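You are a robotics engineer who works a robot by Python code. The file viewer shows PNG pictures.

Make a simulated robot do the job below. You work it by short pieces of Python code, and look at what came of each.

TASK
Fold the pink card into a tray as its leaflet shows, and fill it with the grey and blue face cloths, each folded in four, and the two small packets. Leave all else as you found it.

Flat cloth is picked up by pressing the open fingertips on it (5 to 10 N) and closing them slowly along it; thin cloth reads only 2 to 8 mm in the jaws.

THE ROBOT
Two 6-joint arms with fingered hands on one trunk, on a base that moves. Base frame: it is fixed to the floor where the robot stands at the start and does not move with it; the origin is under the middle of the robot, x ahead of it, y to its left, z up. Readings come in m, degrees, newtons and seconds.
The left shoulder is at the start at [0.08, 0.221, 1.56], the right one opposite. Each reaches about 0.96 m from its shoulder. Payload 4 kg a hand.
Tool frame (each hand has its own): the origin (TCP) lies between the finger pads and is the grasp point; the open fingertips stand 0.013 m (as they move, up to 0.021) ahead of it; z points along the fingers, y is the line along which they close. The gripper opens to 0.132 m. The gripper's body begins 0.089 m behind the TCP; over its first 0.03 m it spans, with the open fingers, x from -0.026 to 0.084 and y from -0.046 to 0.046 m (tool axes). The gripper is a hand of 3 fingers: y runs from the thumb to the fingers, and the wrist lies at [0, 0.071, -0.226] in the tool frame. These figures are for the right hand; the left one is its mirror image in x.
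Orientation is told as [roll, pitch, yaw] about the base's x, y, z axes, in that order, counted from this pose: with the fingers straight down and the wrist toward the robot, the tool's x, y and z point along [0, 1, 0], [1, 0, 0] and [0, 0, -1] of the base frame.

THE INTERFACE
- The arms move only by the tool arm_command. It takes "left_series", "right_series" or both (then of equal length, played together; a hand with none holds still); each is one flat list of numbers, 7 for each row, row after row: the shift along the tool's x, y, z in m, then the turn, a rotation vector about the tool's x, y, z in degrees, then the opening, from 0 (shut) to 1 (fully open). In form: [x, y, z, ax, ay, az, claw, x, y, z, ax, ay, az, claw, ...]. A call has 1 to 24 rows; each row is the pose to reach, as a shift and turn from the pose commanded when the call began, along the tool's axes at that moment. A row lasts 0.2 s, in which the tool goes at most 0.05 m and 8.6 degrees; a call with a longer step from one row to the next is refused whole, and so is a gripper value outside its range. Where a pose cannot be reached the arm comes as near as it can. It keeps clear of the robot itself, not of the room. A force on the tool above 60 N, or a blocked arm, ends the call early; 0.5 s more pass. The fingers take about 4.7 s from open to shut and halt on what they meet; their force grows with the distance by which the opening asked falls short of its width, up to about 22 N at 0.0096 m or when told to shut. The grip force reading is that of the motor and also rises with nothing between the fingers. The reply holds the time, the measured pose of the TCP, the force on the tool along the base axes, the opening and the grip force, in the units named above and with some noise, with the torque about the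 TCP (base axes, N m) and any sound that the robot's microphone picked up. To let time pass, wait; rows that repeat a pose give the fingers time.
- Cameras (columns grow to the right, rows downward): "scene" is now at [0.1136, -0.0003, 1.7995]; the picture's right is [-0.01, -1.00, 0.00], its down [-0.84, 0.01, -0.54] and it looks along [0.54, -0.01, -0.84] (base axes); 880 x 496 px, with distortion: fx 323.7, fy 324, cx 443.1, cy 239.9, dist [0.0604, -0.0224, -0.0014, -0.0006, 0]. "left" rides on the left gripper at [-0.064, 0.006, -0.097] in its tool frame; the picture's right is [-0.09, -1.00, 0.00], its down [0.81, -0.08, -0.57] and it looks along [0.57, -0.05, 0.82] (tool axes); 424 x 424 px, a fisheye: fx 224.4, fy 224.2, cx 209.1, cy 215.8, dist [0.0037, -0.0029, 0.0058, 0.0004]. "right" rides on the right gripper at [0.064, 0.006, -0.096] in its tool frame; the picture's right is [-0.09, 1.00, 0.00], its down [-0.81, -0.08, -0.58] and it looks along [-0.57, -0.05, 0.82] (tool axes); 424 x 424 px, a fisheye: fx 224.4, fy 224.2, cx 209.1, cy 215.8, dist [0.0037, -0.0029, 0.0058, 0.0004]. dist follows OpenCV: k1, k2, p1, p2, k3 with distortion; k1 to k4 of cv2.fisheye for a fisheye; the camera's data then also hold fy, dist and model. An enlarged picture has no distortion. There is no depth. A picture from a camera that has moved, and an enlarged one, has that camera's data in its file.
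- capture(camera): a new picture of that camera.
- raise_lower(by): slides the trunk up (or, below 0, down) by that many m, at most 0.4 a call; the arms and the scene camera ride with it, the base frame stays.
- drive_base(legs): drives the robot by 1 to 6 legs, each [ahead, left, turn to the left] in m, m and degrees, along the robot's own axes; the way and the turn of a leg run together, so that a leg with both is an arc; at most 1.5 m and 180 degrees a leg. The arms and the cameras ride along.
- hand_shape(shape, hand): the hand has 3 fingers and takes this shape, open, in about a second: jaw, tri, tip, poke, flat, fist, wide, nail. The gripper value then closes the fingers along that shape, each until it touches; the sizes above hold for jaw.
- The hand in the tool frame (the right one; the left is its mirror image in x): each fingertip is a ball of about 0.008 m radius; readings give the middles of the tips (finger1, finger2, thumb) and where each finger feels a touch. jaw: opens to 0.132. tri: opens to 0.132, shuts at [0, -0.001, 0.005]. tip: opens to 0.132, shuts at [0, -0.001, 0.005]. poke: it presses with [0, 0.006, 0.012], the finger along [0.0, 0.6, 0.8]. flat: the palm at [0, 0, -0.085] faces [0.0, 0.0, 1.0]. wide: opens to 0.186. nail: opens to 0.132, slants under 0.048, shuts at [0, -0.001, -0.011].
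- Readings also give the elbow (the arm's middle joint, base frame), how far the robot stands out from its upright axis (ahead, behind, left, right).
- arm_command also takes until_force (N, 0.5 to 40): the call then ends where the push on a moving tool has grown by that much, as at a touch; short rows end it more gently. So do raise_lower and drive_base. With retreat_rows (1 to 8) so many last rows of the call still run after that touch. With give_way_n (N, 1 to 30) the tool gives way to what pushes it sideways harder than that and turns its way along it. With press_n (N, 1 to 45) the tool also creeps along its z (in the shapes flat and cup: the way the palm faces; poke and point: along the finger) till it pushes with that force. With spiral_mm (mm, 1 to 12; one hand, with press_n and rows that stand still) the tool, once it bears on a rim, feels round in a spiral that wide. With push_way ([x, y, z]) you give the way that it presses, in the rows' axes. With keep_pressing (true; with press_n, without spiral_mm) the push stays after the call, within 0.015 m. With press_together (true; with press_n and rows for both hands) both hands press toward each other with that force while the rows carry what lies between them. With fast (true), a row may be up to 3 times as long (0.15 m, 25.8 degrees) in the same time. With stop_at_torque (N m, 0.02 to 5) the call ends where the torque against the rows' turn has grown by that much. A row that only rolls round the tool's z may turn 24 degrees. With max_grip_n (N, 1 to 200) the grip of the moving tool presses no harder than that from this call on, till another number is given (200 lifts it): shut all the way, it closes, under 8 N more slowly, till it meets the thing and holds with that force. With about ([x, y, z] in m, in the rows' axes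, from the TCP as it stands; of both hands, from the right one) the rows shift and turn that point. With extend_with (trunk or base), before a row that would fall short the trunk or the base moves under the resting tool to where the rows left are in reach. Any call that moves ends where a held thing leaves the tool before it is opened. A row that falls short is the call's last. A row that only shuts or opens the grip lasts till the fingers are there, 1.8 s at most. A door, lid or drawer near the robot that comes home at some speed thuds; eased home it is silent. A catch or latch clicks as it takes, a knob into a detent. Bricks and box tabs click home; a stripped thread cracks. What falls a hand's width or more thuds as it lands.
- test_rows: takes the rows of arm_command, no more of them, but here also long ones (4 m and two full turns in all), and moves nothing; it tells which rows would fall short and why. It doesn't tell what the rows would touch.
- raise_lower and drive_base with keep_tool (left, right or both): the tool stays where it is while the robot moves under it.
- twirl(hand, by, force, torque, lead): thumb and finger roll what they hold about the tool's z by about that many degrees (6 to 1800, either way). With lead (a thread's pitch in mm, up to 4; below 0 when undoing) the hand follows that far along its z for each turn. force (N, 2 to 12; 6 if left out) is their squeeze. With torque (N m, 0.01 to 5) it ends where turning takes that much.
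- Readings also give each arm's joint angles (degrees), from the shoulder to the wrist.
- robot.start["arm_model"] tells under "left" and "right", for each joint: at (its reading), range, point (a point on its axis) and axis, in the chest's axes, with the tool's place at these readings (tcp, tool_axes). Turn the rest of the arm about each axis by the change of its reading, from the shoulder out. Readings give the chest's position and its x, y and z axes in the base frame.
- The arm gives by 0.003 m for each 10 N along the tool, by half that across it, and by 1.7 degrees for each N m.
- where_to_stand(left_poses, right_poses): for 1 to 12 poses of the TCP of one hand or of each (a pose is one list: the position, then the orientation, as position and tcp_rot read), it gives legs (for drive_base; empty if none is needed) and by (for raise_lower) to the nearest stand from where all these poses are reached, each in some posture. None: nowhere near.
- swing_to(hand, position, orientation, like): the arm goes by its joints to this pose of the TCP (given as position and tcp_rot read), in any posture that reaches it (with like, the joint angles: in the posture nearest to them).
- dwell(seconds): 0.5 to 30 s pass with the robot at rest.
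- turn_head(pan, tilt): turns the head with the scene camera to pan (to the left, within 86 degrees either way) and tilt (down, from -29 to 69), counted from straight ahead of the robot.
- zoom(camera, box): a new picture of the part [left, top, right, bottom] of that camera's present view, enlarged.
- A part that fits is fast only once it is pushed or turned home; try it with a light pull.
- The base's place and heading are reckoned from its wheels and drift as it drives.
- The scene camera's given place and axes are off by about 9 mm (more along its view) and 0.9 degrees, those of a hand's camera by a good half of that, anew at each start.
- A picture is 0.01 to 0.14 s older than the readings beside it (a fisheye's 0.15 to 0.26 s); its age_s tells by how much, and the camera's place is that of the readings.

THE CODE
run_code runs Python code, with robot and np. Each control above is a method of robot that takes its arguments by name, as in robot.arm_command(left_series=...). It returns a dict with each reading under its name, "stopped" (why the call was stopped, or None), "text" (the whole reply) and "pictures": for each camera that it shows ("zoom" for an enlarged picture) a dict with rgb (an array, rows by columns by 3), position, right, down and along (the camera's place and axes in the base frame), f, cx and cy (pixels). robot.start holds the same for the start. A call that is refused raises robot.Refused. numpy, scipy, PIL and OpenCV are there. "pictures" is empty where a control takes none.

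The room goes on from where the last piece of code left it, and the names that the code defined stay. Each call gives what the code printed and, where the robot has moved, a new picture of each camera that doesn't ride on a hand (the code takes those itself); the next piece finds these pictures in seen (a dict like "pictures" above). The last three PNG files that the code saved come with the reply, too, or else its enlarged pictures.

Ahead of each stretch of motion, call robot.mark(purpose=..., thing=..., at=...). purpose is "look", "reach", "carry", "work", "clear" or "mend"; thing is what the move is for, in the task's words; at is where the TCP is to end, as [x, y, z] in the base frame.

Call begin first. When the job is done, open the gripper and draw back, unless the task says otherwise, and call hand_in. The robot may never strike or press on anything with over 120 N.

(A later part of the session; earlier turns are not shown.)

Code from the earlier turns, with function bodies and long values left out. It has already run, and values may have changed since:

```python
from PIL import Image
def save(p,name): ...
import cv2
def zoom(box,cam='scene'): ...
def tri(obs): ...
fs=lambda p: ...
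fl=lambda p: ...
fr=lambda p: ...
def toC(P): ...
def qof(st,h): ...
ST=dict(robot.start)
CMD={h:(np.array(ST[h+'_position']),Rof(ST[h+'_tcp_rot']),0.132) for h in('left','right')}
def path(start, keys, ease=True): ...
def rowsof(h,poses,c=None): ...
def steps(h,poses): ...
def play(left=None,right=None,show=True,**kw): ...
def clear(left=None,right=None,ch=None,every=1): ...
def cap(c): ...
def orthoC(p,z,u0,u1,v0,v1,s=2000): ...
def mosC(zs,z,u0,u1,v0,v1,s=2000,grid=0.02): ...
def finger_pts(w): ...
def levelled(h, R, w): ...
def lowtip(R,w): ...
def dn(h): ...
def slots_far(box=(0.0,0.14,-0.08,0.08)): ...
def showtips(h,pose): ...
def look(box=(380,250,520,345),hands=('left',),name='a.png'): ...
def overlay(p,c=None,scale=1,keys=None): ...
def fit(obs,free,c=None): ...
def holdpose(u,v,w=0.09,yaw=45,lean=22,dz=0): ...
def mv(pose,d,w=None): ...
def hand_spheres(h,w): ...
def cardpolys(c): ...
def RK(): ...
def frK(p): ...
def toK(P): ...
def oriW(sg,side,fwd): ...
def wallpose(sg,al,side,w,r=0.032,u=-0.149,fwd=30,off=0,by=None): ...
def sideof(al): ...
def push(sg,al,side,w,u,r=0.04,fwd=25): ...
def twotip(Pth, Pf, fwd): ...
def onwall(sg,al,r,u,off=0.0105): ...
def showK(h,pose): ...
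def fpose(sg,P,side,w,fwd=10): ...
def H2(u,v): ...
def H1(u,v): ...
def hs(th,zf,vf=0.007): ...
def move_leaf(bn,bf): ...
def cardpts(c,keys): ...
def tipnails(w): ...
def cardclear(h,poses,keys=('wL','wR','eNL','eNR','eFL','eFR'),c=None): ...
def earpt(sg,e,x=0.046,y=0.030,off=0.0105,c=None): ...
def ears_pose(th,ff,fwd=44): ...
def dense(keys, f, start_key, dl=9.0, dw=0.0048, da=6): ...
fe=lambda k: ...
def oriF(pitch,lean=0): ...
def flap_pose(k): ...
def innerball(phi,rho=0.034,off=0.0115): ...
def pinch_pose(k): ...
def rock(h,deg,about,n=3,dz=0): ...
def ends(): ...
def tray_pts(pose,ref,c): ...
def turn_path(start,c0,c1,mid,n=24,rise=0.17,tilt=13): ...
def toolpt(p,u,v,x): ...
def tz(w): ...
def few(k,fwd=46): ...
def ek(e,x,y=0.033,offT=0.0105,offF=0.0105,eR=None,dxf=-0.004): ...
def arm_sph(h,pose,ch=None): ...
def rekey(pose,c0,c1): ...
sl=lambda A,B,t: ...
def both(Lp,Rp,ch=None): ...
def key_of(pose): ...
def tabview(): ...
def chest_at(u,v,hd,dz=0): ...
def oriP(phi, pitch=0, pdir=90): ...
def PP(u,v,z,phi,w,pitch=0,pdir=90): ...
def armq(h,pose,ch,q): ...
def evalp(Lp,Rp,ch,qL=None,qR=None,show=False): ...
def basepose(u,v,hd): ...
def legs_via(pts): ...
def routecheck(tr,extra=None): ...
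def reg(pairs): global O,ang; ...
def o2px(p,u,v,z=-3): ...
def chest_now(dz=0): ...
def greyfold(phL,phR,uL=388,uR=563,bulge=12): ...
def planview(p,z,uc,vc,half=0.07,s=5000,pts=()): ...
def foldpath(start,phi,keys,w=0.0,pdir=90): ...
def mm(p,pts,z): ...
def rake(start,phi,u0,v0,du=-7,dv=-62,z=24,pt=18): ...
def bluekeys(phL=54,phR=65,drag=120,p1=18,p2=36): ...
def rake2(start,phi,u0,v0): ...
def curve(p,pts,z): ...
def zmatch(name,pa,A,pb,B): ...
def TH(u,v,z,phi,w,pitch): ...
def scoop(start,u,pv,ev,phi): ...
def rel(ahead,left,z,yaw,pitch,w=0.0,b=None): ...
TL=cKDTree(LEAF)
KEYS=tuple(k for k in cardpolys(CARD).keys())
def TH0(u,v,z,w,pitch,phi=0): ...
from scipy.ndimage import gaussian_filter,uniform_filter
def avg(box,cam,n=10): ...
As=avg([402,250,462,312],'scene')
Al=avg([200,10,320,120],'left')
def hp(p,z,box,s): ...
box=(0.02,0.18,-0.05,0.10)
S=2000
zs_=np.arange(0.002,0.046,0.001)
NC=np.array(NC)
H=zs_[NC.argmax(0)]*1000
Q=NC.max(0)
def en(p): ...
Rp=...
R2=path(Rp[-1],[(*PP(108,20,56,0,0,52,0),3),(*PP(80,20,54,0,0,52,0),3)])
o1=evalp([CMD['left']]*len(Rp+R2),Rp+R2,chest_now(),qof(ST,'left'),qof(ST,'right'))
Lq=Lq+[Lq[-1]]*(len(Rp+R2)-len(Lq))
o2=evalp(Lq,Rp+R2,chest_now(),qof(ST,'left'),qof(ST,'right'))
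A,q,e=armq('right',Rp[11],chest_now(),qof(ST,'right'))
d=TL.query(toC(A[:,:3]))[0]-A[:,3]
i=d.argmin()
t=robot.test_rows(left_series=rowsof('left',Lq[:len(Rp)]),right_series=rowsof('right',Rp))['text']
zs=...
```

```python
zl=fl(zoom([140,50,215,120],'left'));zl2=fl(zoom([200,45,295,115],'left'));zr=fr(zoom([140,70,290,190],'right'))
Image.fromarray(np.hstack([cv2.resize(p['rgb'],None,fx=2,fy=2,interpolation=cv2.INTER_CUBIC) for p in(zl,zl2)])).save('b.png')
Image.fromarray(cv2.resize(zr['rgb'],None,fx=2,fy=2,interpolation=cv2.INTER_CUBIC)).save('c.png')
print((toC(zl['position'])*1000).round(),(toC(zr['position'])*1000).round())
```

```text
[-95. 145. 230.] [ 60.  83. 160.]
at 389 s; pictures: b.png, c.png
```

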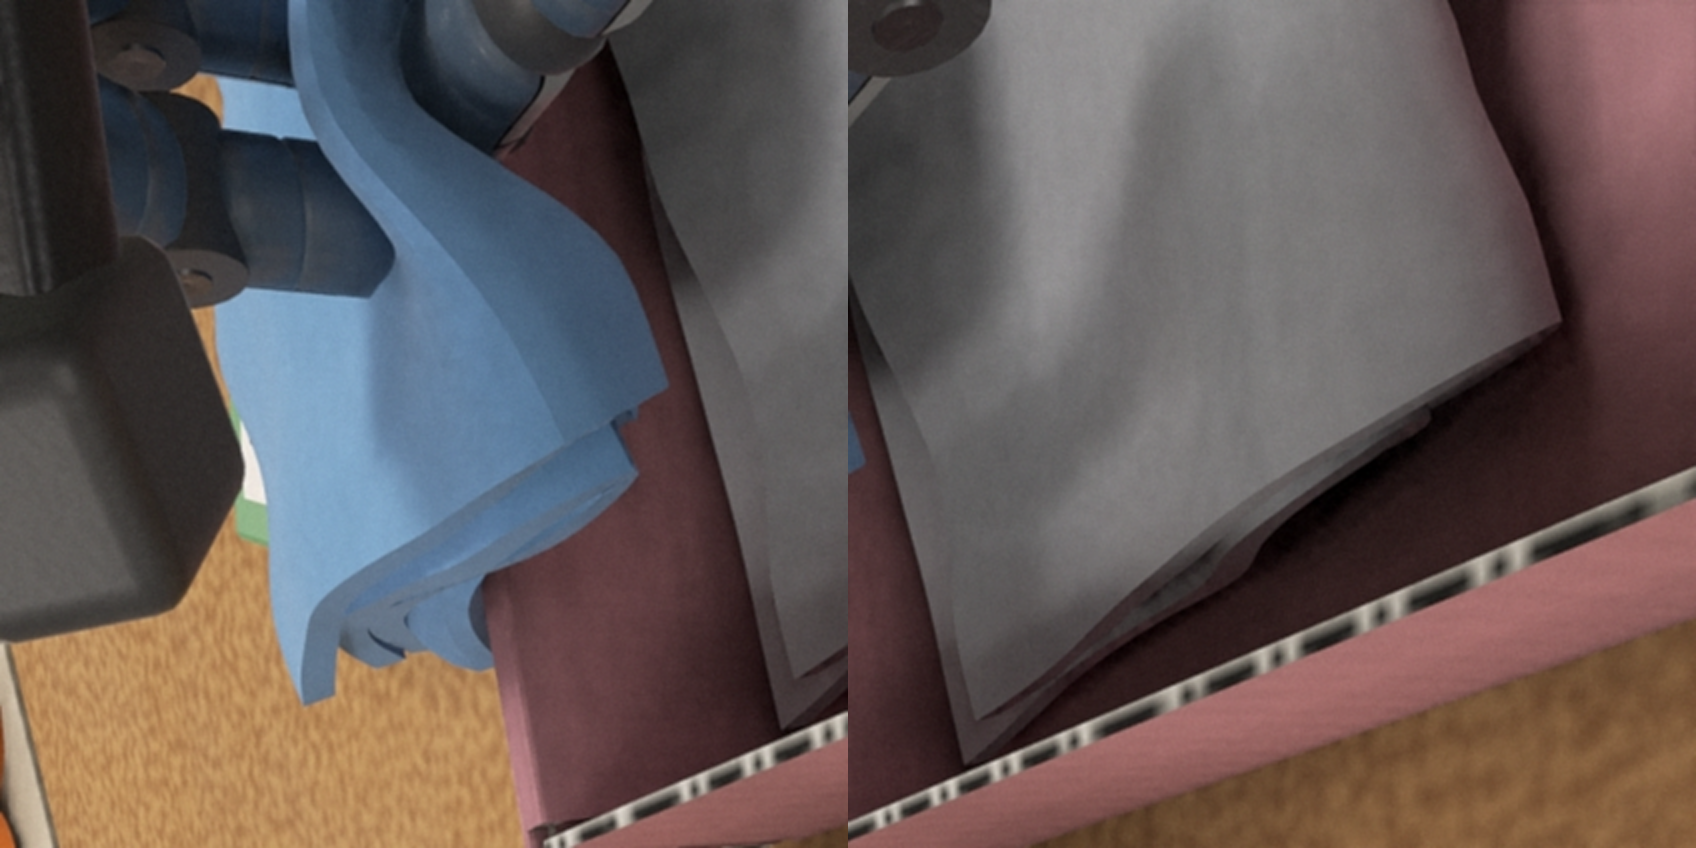

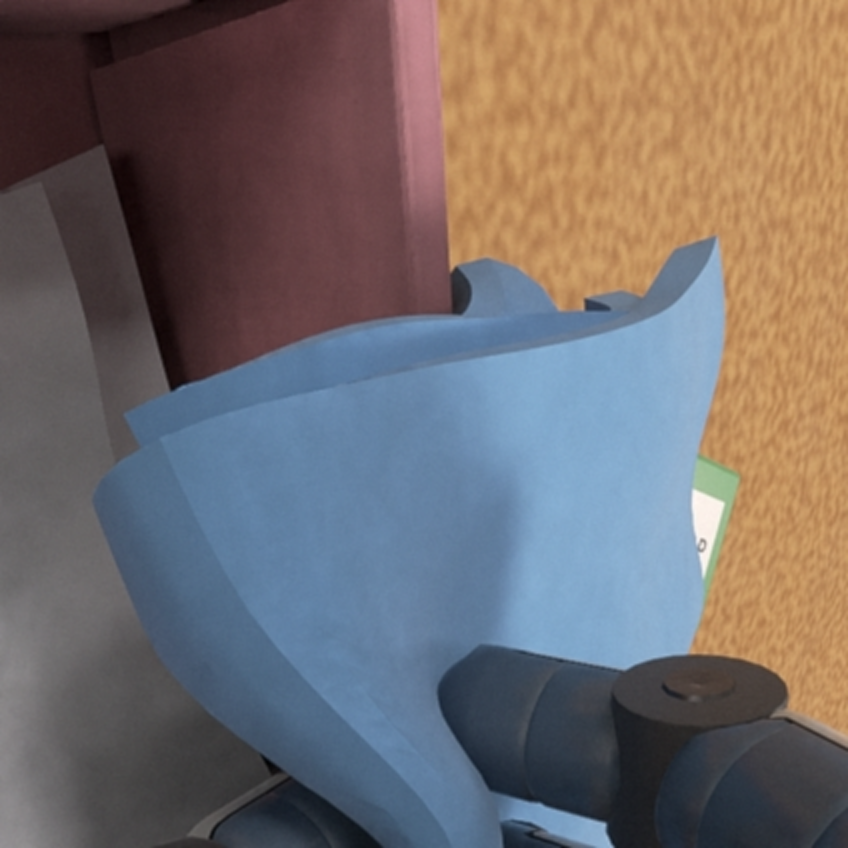

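```python
for nm,obs in [('blue top',[(zl,304/2,705/2),(zr,716/2,238/2),(zs,297,110)]),('blue b',[(zl,402/2,658/2),(zr,588/2,297/2)]),('blue c',[(zl,478/2,669/2),(zr,488/2,259/2)]),('ridge in',[(zl,637/2,472/2),(zr,124/2,412/2)]),('ridge out',[(zl,667/2,385/2),(zr,93/2,500/2)]),
   ('grey2',[(zl,783/2,730/2),(zr,104/2,146/2)]),('grey1',[(zl,797/2,679/2),(zr,40/2,182/2)])]:
    X,e=tri(obs);print(nm,(toC(X)*1000).round(1),np.round(e,4))
for z in(2,6,10): print(z,mm(zl2,[((1245-848)/2,575/2),((1428-848)/2,420/2),((1558-848)/2,322/2),((1070-848)/2,682/2)],z))
print(mm(zs,[(568,116)],75))
Al2=avg([205,65,285,110],'left',8);g=np.clip((Al2['rgb']/140)**0.6*255,0,255).astype(np.uint8);Image.fromarray(cv2.resize(g,None,fx=3,fy=3,interpolation=cv2.INTER_CUBIC)).save('a.png')
```

```text
blue top [223.1  68.8  72.5] [0.0011 0.0016 0.0006]
blue b [208.8  64.2  59.4] [0.0011 0.0011]
blue c [189.7  70.9  55.9] [0.0012 0.0012]
ridge in [118.9  65.7  69.1] [0.0013 0.0013]
ridge out [116.   57.1  64.4] [0.0021 0.0021]
grey2 [159.9  87.8  14.7] [0.0014 0.0014]
grey1 [142.5  84.4  25.2] [0.0014 0.0014]
2 [[96.3, 72.4], [60.4, 63.5], [39.8, 59.8], [140.2, 76.7]]
6 [[93.0, 73.7], [57.7, 65.0], [37.4, 61.3], [136.1, 77.9]]
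10 [[89.6, 75.0], [55.0, 66.4], [35.1, 62.8], [132.0, 79.1]]
[[217.6, -43.7]]
at 389 s; pictures: a.png
```

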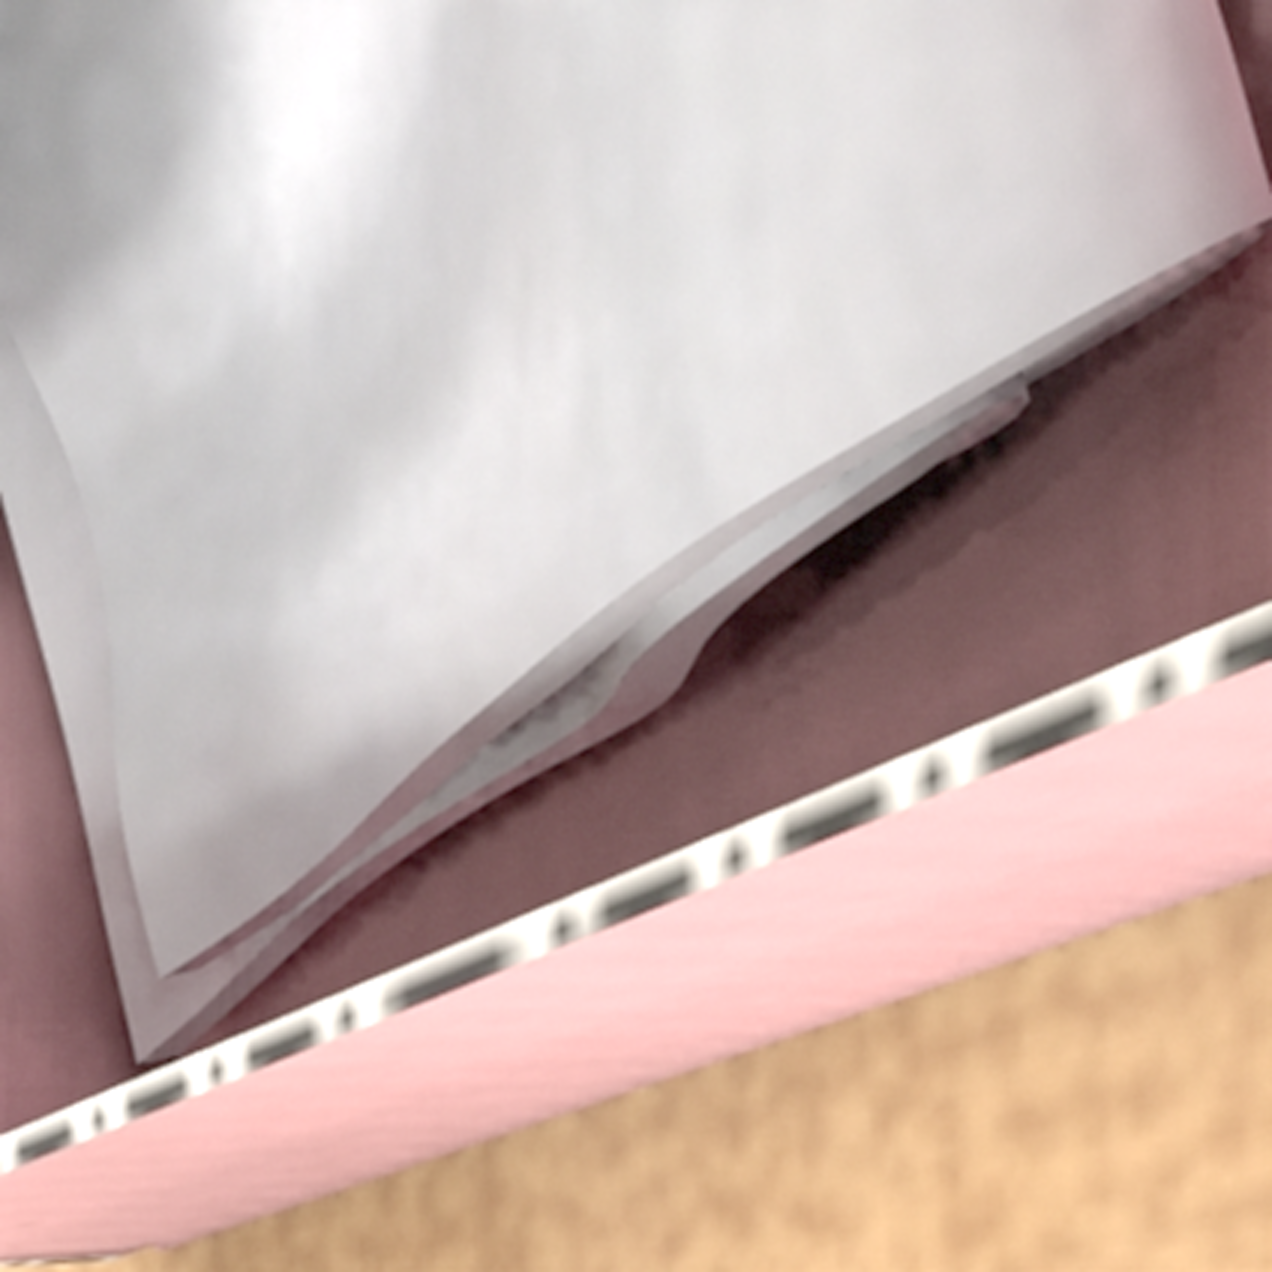

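```python
Rp=path(CMD['right'],[(*PP(116,26,62,0,0,51,0),3),(*PP(96,31,57,0,0,53,0),3),(*PP(79,31,54,0,0,52,0),3)])
c=cardclear('right',Rp,KEYS);o2=evalp([CMD['left']]*len(Rp),Rp,chest_now(),qof(ST,'left'),qof(ST,'right'));print(o2[:,1:3].min(0))
if min(c)>=4 and o2[:,2].min()>20:
    robot.mark(purpose="carry",thing="blue face cloth",at=[float(x) for x in Rp[-1][0]])
    r=play(None,Rp)
    zl=fl(zoom([160,15,290,125],'left'));pr=fr(cap('right'))
    Image.fromarray(np.hstack([cv2.resize(p['rgb'],None,fx=2,fy=2,interpolation=cv2.INTER_CUBIC) for p in(zl,pr)])).save('b.png')
    zs=fs(zoom([395,245,465,300]));save(zs,'a.png')
```

```text
right card clearance [29, 32, 38, 33, 27, 22, 18, 13, 10]
[63.40453761 44.95506314]
t=391.1 stopped=None
 left C[  1.4 178.7 163.9] w=0.0585 F[-1.5  0.   1.8] g=0.0 q=[  11.  -23.  134.    7. -101.  -32.]
 right C[75.3 31.  57.4] w=0.0140 F[ 0.4 -0.3  1.3] g=22.4 q=[-46.   3.  92.  -9. -86.  46.]
  | right joints allow a turn about the tool's z of: [100.0, -230.0]
  | stops so far: 1
at 391 s; pictures: scene, b.png, a.png
```

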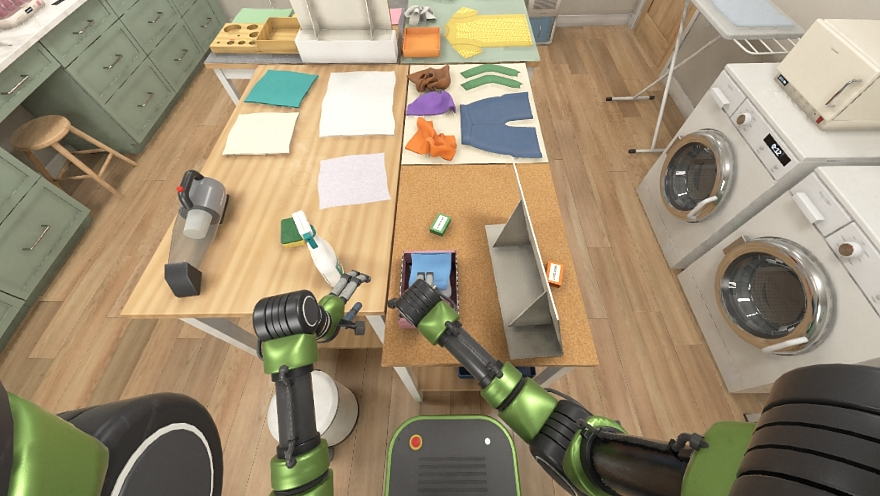

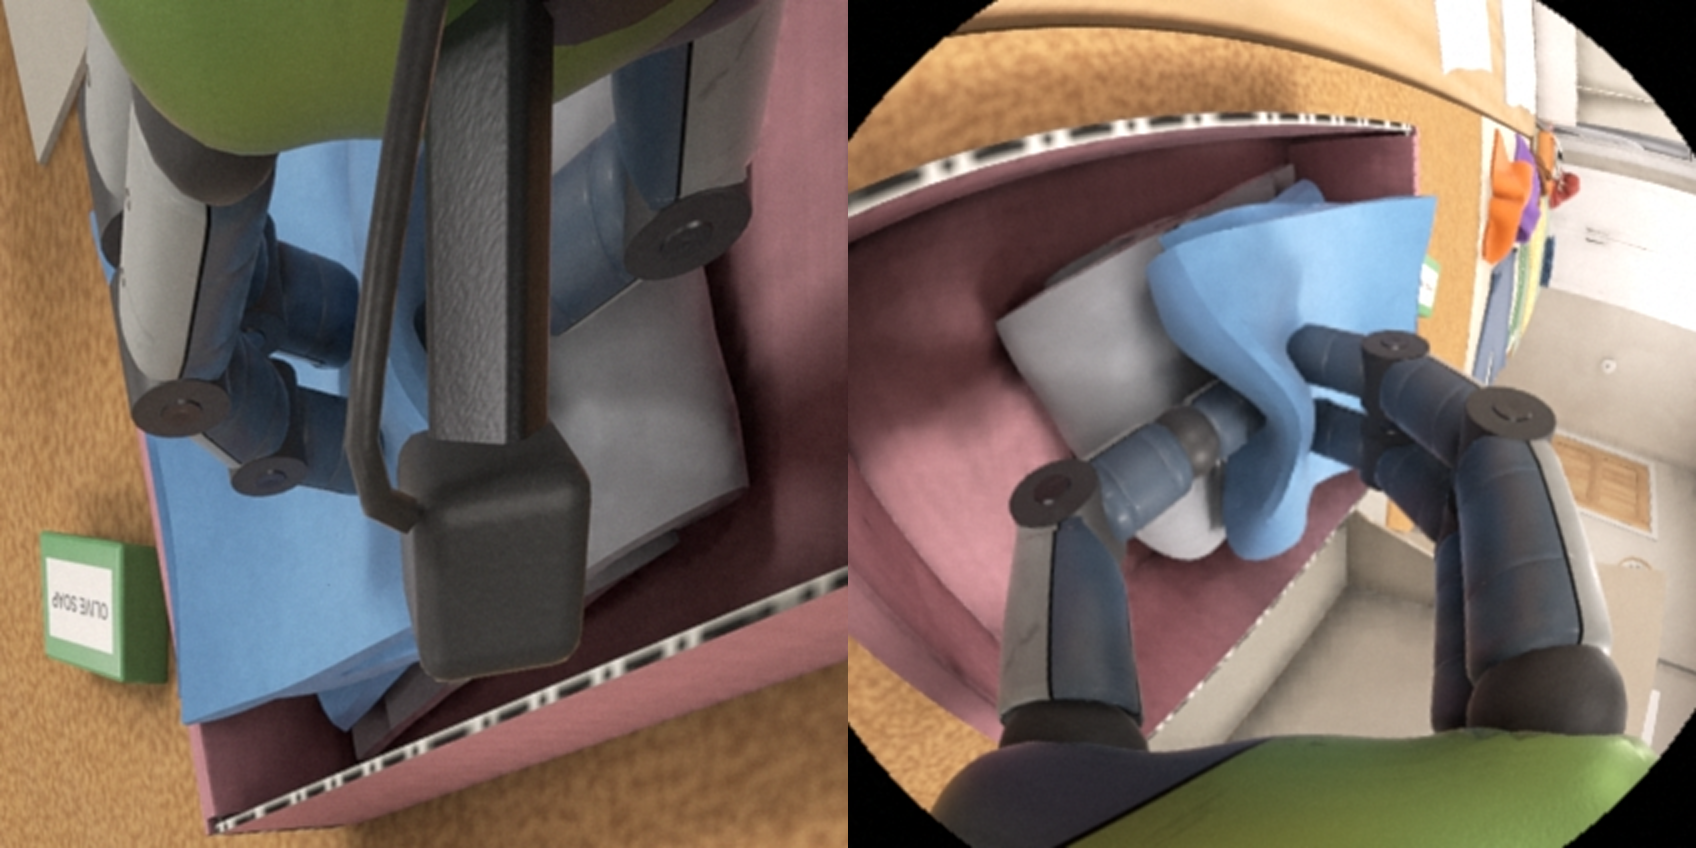

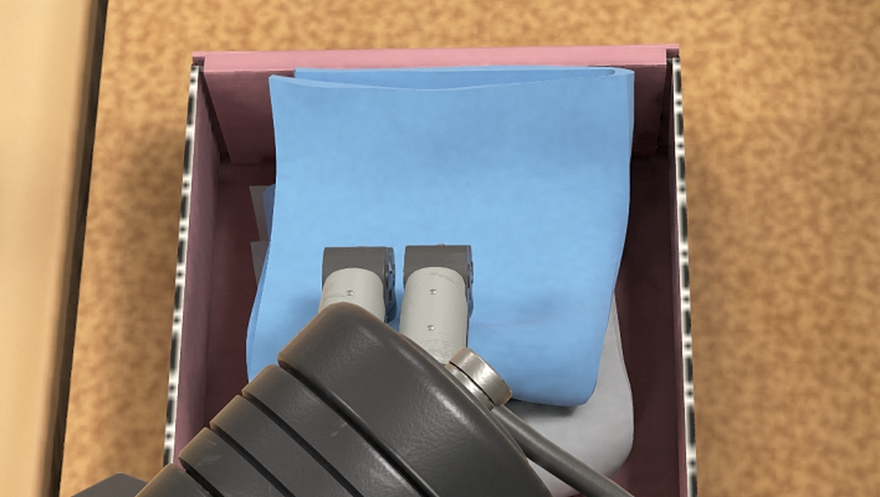

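```python
for nm,obs in [('blue top L',[(zl,184/2,722/2),(pr,(1434-848)/2,197/2),(zs,270,75)]),('blue low L',[(zl,345/2,731/2),(pr,(1305-848)/2,180/2),(zs,264,186)]),
   ('grey2',[(zl,357/2,762/2),(pr,(1291-848)/2,164/2),(zs,249,186)]),('grey ridgeL',[(zl,747/2,487/2),(pr,(997-848)/2,322/2)])]:
    X,e=tri(obs);print(nm,(toC(X)*1000).round(1),np.round(e,4))
print(mm(zs,[(294,69),(633,70),(585,403)],60),mm(zs,[(585,403)],40),mm(zs,[(633,440),(590,490)],25))
zr=fr(zoom([140,60,310,190],'right'));Image.fromarray(cv2.resize(zr['rgb'],None,fx=2,fy=2,interpolation=cv2.INTER_CUBIC)).save('c.png')
print(ST['right_fingertips'],ST.get('right_touch'))
```

```text
blue top L [163.9  76.3  69.3] [0.0011 0.001  0.0004]
blue low L [149.8  81.9  22. ] [0.0013 0.001  0.0005]
grey2 [155.5  88.6  12.5] [0.0005 0.0009 0.0004]
grey ridgeL [28.  66.8 10.9] [0.0004 0.0004]
[[172.0, 69.9], [170.8, -38.2], [55.9, -22.4]] [[65.0, -22.3]] [[59.3, -37.0], [43.0, -23.7]]
[[0.0121, 0.0107, 0.0038], [-0.0126, 0.0107, 0.0036], [-0.0002, -0.0094, 0.0002]] [[0.0124, 0.0061, 0.0027], [-0.011, 0.0067, 0.0025], [0.0, -0.0026, 0.0009]]
at 391 s; pictures: c.png
```

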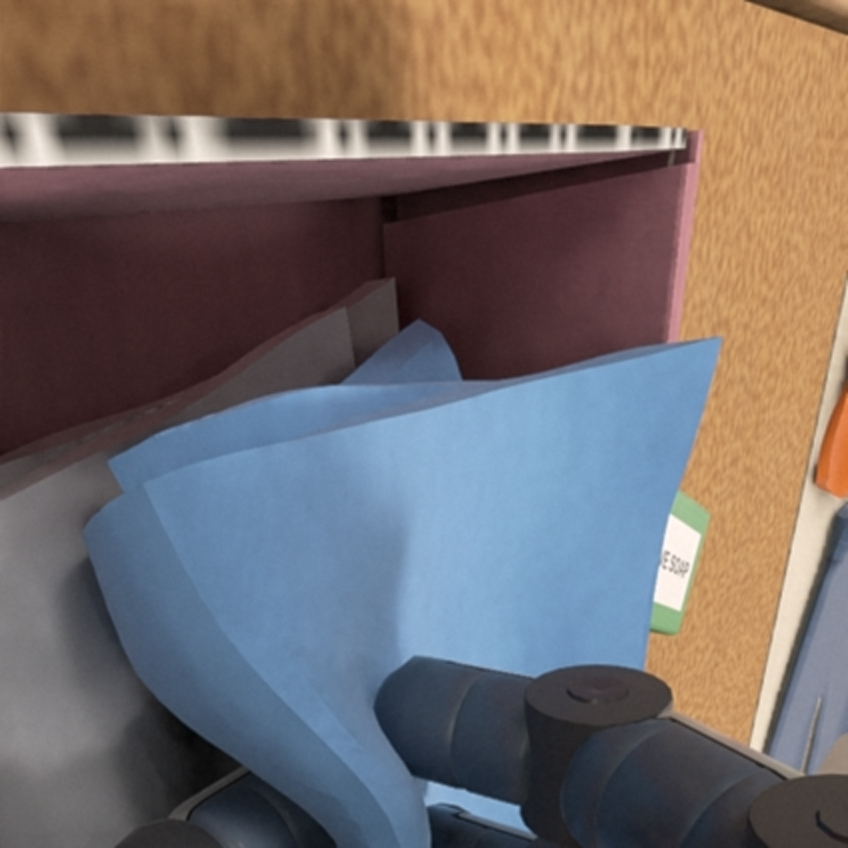

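```python
Rp=path(CMD['right'],[(*PP(70,31,57,0,0,49,0),3)])
c=cardclear('right',Rp,KEYS)
if min(c)>=4:
    robot.mark(purpose="carry",thing="blue face cloth",at=[float(x) for x in Rp[-1][0]])
    r=play(None,Rp)
    zl=fl(zoom([160,15,290,125],'left'));pr=fr(cap('right'))
    Image.fromarray(np.hstack([cv2.resize(p['rgb'],None,fx=2,fy=2,interpolation=cv2.INTER_CUBIC) for p in(zl,pr)])).save('b.png')
    zs=fs(zoom([395,245,465,300]));save(zs,'a.png')
```

```text
right card clearance [8, 7, 5]
t=392.0 stopped=None
 left C[  1.5 178.7 163.8] w=0.0585 F[-1.3  0.1  1.9] g=0.1 q=[  11.  -23.  134.    7. -101.  -32.]
 right C[66.2 31.1 60.3] w=0.0140 F[ 0.9 -0.6  1.1] g=22.1 q=[-46.   3.  94.  -6. -90.  46.]
  | right joints allow a turn about the tool's z of: [100.0, -60.0]
  | stops so far: 1
at 392 s; pictures: scene, b.png, a.png
```

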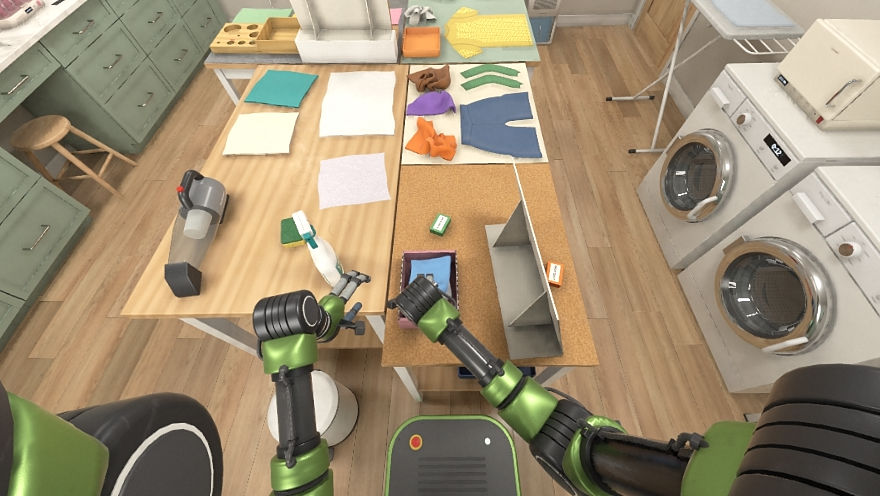

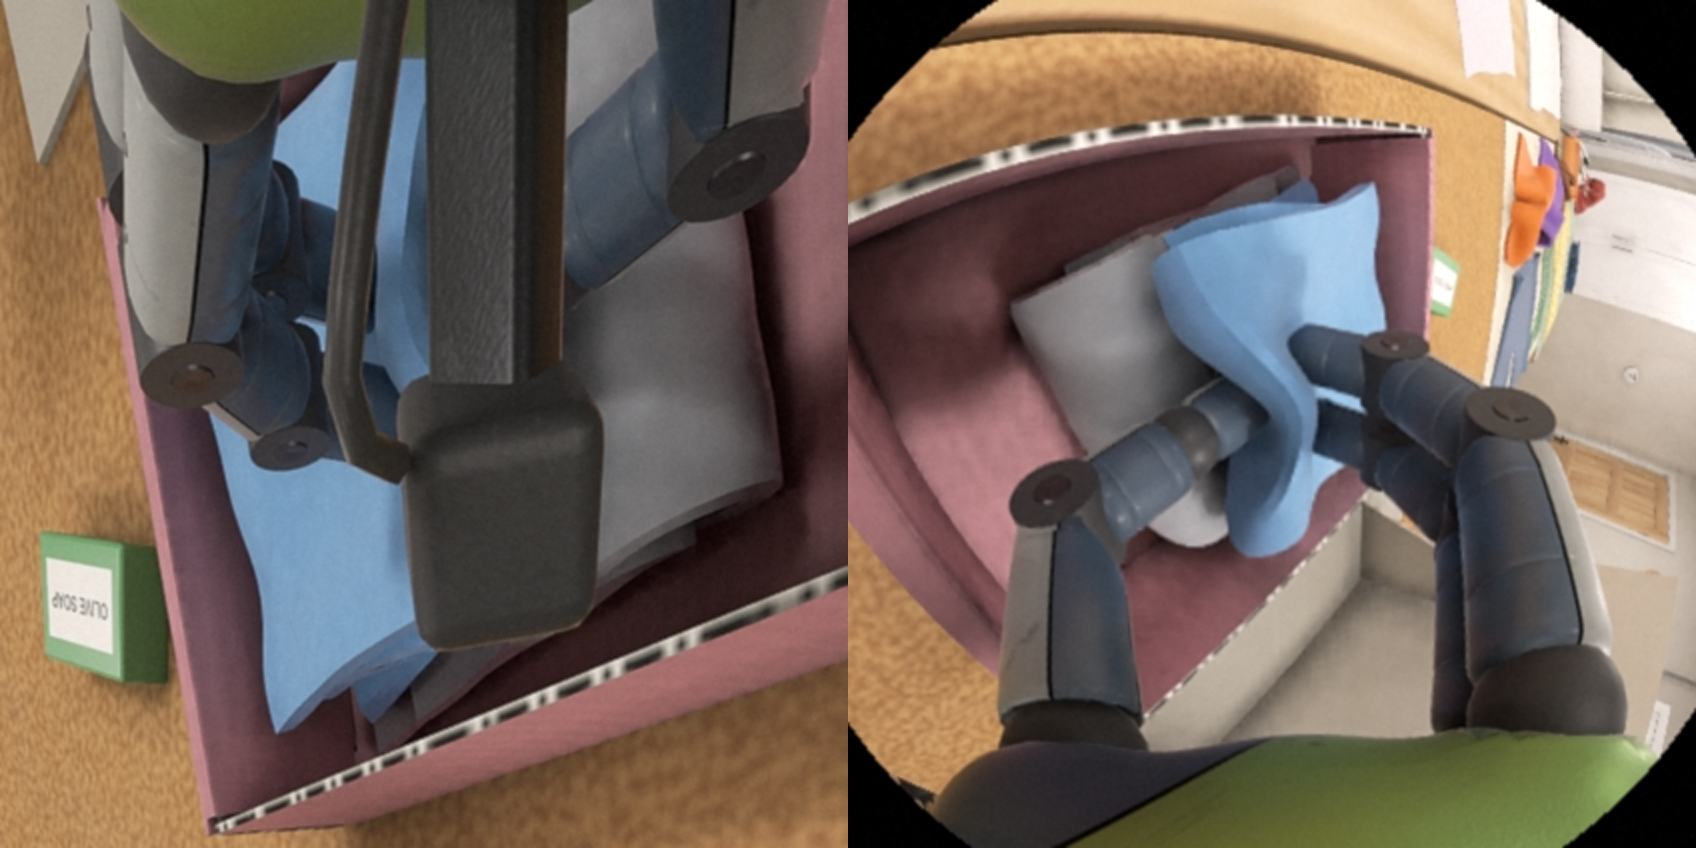

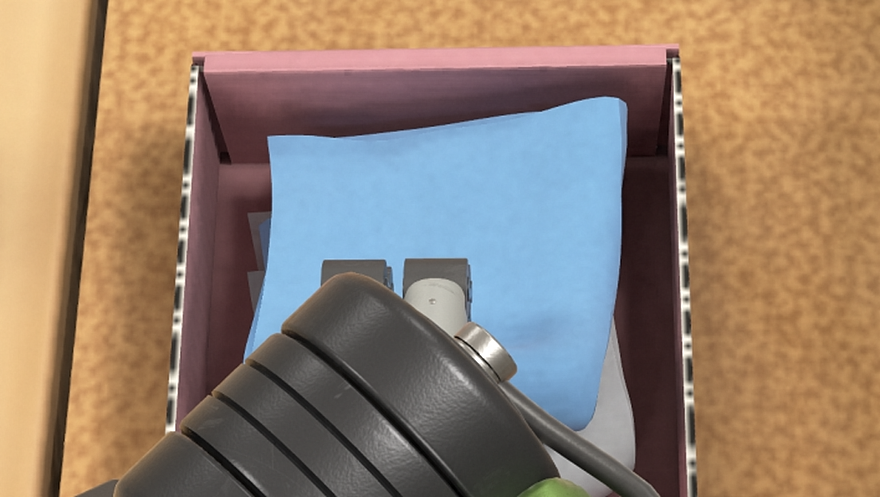

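```python
st=(CMD['right'][0],CMD['right'][1],0.016)
Rp=path(st,[(*TH0(58,31,50,0.030,48),3),(*TH0(40,31,55,0.040,43),3),(*TH0(24,28,76,0.046,45),2),(*TH0(-20,-20,118,0.05,52),3),(*TH0(-95,-110,135,0.05,55),4)],ease=False)
print(steps('right',Rp));c=cardclear('right',Rp,KEYS)
o2=evalp([CMD['left']]*len(Rp),Rp,chest_now(),qof(ST,'left'),qof(ST,'right'));print(o2[:,1].round(),o2[:,2].round())
t=robot.test_rows(right_series=rowsof('right',Rp))['text'];print(t)
if min(c)>=2 and 'would fall short' not in t and o2[:,1:3].min()>15:
    robot.mark(purpose="clear",thing="blue face cloth",at=[float(x) for x in Rp[-1][0]])
    r=play(None,Rp)
    zs=fs(zoom([397,248,465,325]));save(zs,'a.png')
    zl=fl(zoom([170,0,310,125],'left'));pr=fr(cap('right'))
    Image.fromarray(np.hstack([cv2.resize(p['rgb'],None,fx=2,fy=2,interpolation=cv2.INTER_CUBIC) for p in(zl,pr)])).save('b.png')
    ims=[mosC([p],0.04,-0.03,0.2,-0.06,0.11,s=3400,grid=0.02) for p in (zs,zl,pr)];Image.fromarray(np.hstack(ims)).save('c.png')
```

```text
(np.float64(0.032790506699117504), np.float64(2.333333333333338))
right card clearance [7, 9, 9, 9, 7, 8, 12, 18, 27, 40, 48, 54, 64, 80, 103]
[ 88.  87.  87.  85.  84.  84.  87.  91.  95. 100. 106. 110. 115. 107.  99.] [ 50.  52.  50.  48.  46.  46.  47.  52.  50.  49.  61.  78. 101. 128. 159.]
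every row is in reach
right fingertips at the last pose, as now bent (base frame): [[0.594, 0.332, 1.016], [0.591, 0.308, 1.015], [0.579, 0.323, 1.0]]
t=396.6 stopped=None
 left C[  0.9 178.1 164.2] w=0.0585 F[-1.2 -0.5  1.7] g=0.1 q=[  11.  -23.  134.    7. -101.  -32.]
 right C[ -79.8 -109.8  165.2] w=0.0490 F[ 0.3 -0.7  0.8] g=0.1 q=[-53. -29. 137. -12. -98.  51.]
  | right joints allow a turn about the tool's z of: [90.0, -30.0]
  | stops so far: 1
at 397 s; pictures: scene, a.png, b.png, c.png
```

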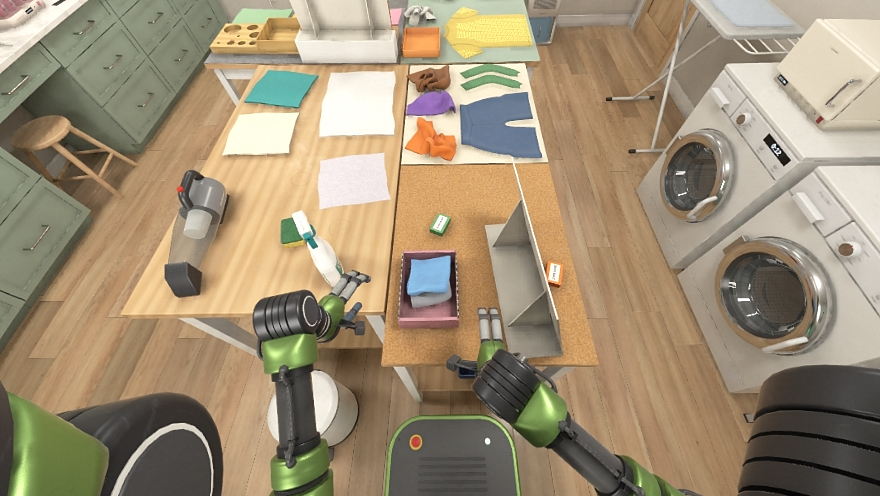

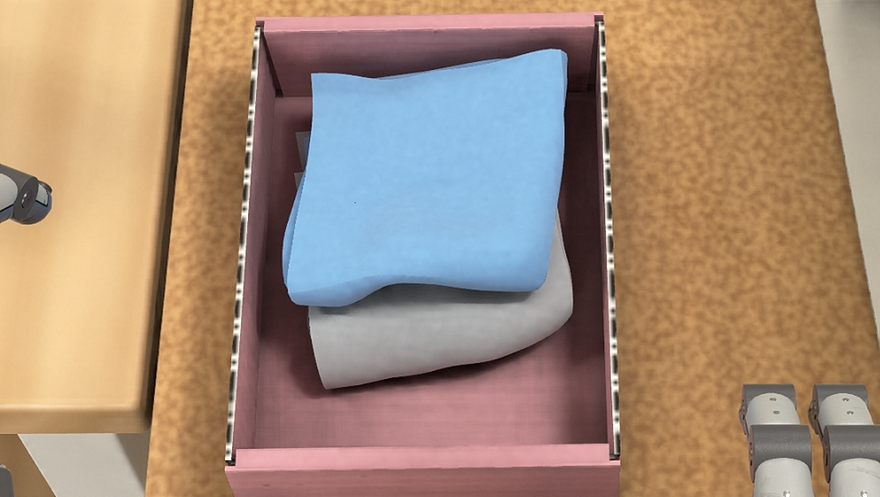

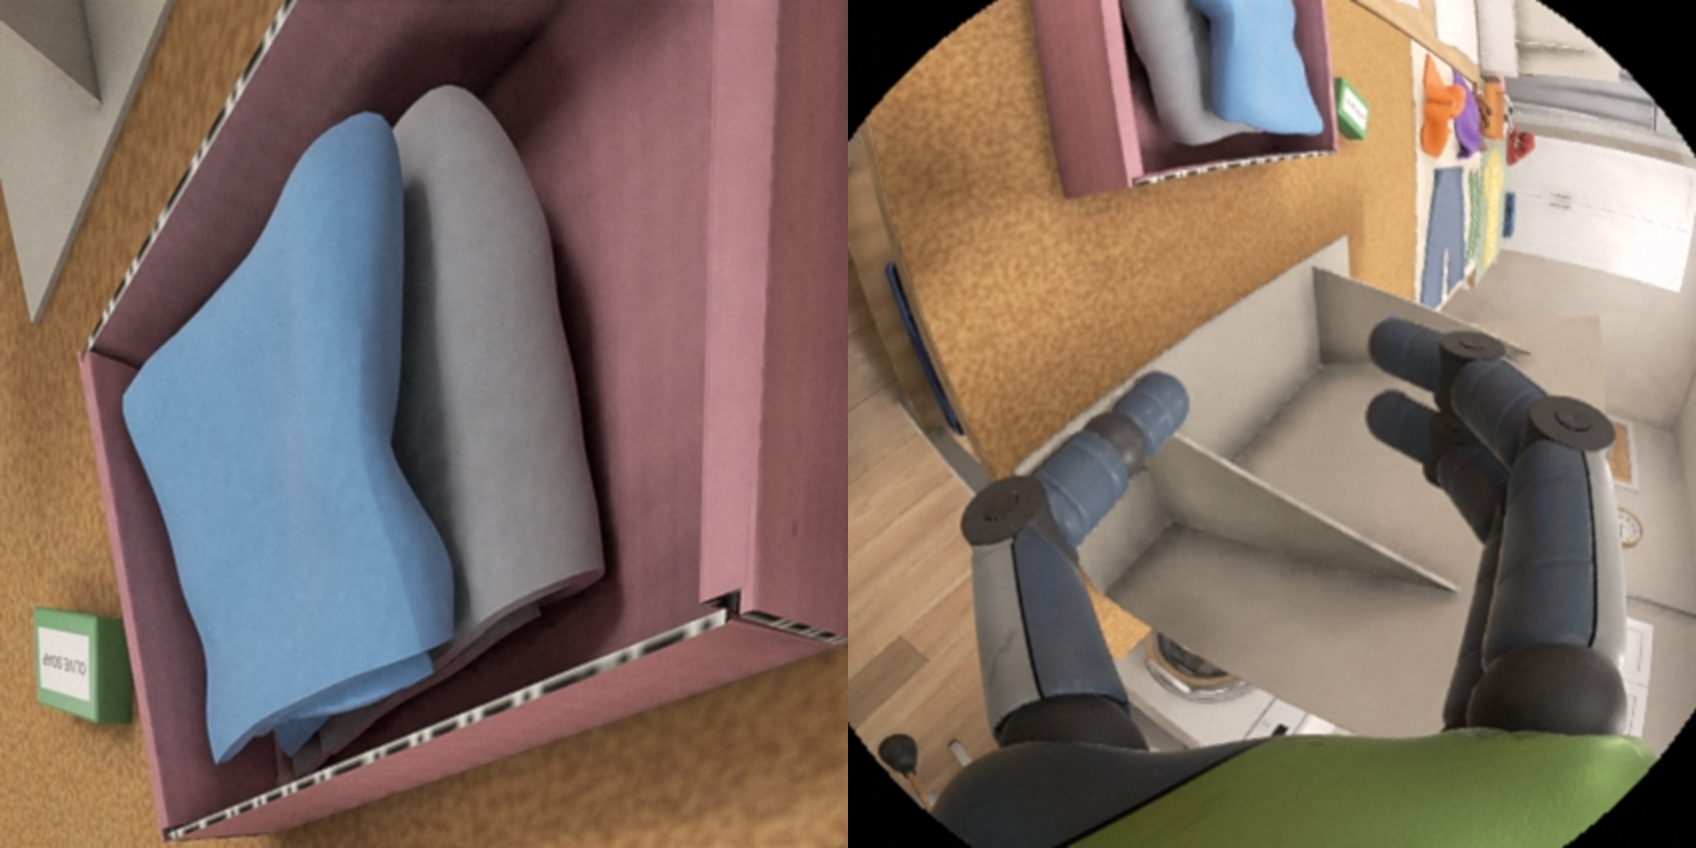

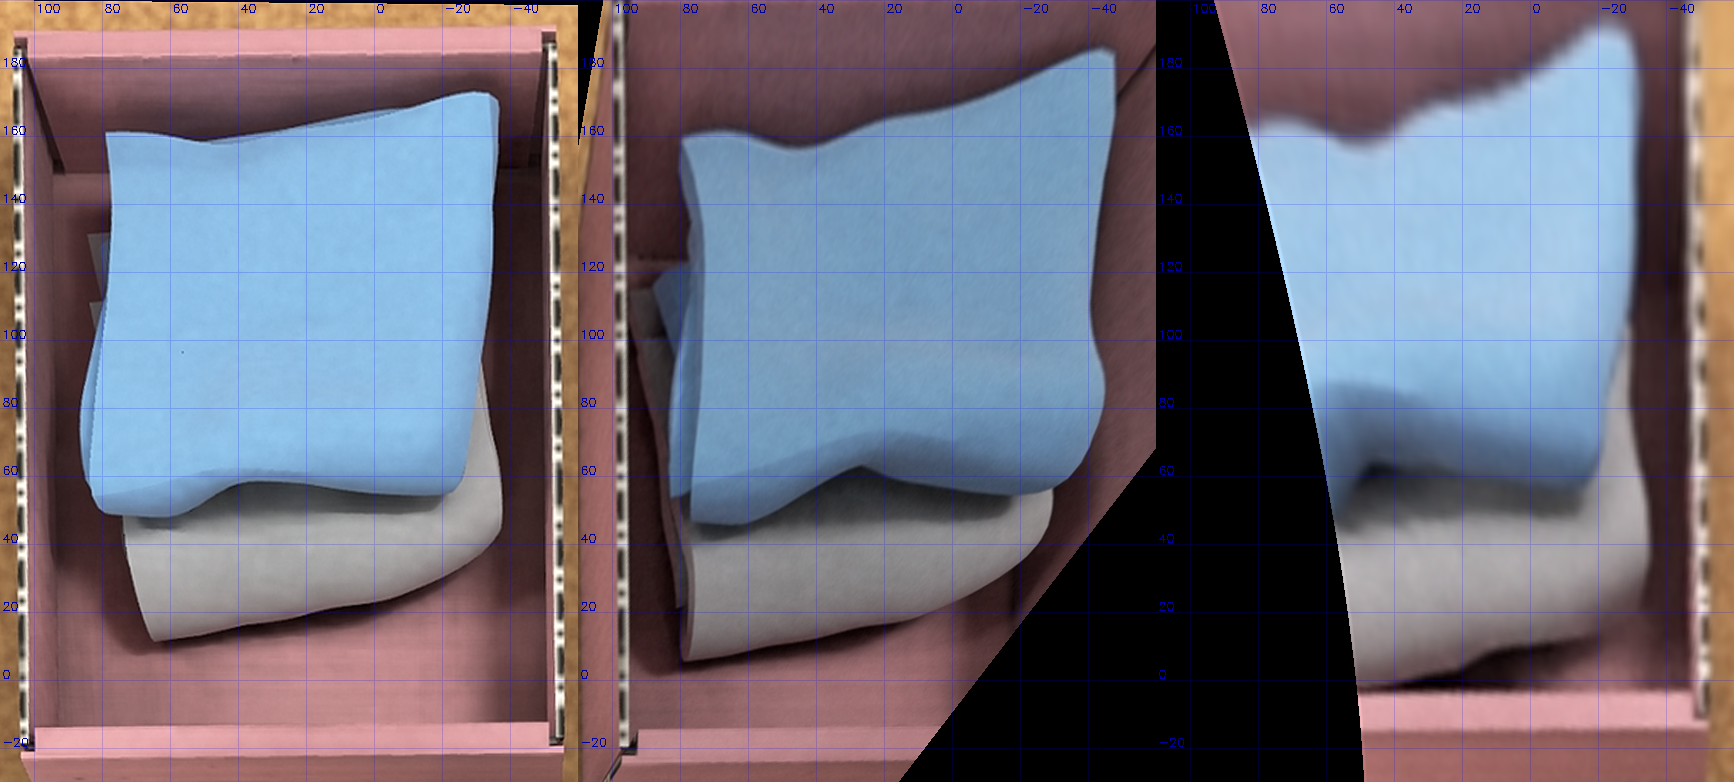

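```python
for nm,obs in [('grey ridgeL',[(zs,325,389),(zl,603/2,573/2)]),('blue topL',[(zs,312,73),(zl,216/2,763/2)]),('blue topR',[(zs,563,52),(zl,124/2,400/2)]),('blue lowL',[(zs,303,137),(zl,289/2,757/2)]),('blue ridgeL',[(zs,296,304),(zl,452/2,635/2)])]:
    X,e=tri(obs);print(nm,(toC(X)*1000).round(1),np.round(e,4))
print(mm(zs,[(325,389),(380,379),(440,369),(500,358),(545,338),(572,312)],15))
ZA=fs(zoom([420,205,462,245]));ZB=fs(zoom([533,254,575,294]))
Image.fromarray(np.hstack([mosC([ZA],0.019,0.25,0.37,-0.07,0.06,s=6000,grid=0.01),mosC([ZB],0.019,0.07,0.19,-0.40,-0.28,s=6000,grid=0.01)])).save('a.png')
def ik(h,pose,dz=0,q0=None):
    best=None
    for q6 in(-150,-90,0,90,150):
        A,q,e=armq(h,pose,chest_now(dz),np.array([-20,10,80,0,-100,q6*1.]))
        if best is None or e<best[2]-0.05: best=(A,q,e)
    A,q,e=best;return 'err %.0f q%s leaf %.0f'%(e,q.round().astype(int).tolist(),1000*(TL.query(toC(A[:,:3]))[0]-A[:,3]).min())
for dz in(-0.04,0,0.11):
    print('dz',dz)
    for h,nm,p in[('right','salt -14',PP(130,-343,12,-14,0.085)),('right','salt 166',PP(130,-343,12,166,0.085)),('right','tray -90',PP(5,2,12,-90,0.075)),('right','tray 90',PP(5,2,12,90,0.075)),('left','soap157',PP(310,-5,12,157,0.085)),('left','tray 90',PP(5,2,34,90,0.075)),('left','tray -90',PP(5,2,34,-90,0.075))]:
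        print(' ',h,nm,ik(h,p,dz))
```

```text
grey ridgeL [23.1 68.4  8.4] [0.0005 0.0005]
blue topL [162.9  78.8  36.9] [0.0001 0.0001]
blue topR [165.2 -34.3  51.6] [0.0009 0.0009]
blue lowL [138.6  82.9  20.4] [0.0005 0.0005]
blue ridgeL [46.6 78.  42.5] [0.0015 0.0015]
[[21.1, 67.8], [25.4, 44.6], [29.8, 19.1], [34.6, -6.5], [43.6, -25.8], [55.5, -37.6]]
dz -0.04
Traceback (most recent call last):
  File "code209", line 15, in <module>
    print(' ',h,nm,ik(h,p,dz))
                   ~~^^^^^^^^
  File "code209", line 9, in ik
    A,q,e=armq(h,pose,chest_now(dz),np.array([-20,10,80,0,-100,q6*1.]))
          ~~~~^^^^^^^^^^^^^^^^^^^^^^^^^^^^^^^^^^^^^^^^^^^^^^^^^^^^^^^^^
  File "code120", line 11, in armq
    B,q,e=body(h,*pose,ch,q);pts=[ch[0]+ch[1]@x for x in fk(h,q)[2]]
          ~~~~^^^^^^^^^^^^^^
  File "code15", line 18, in body
    ch=ch or chestof(ST);q,e=ik(h,P,R,ch,qof(ST,h) if q is None else q);pts=[ch[0]+ch[1]@x for x in fk(h,q)[2]]
                             ~~^^^^^^^^^^^^^^^^^^^^^^^^^^^^^^^^^^^^^^^^
TypeError: ik() takes from 2 to 4 positional arguments but 5 were given
at 397 s; pictures: a.png
```

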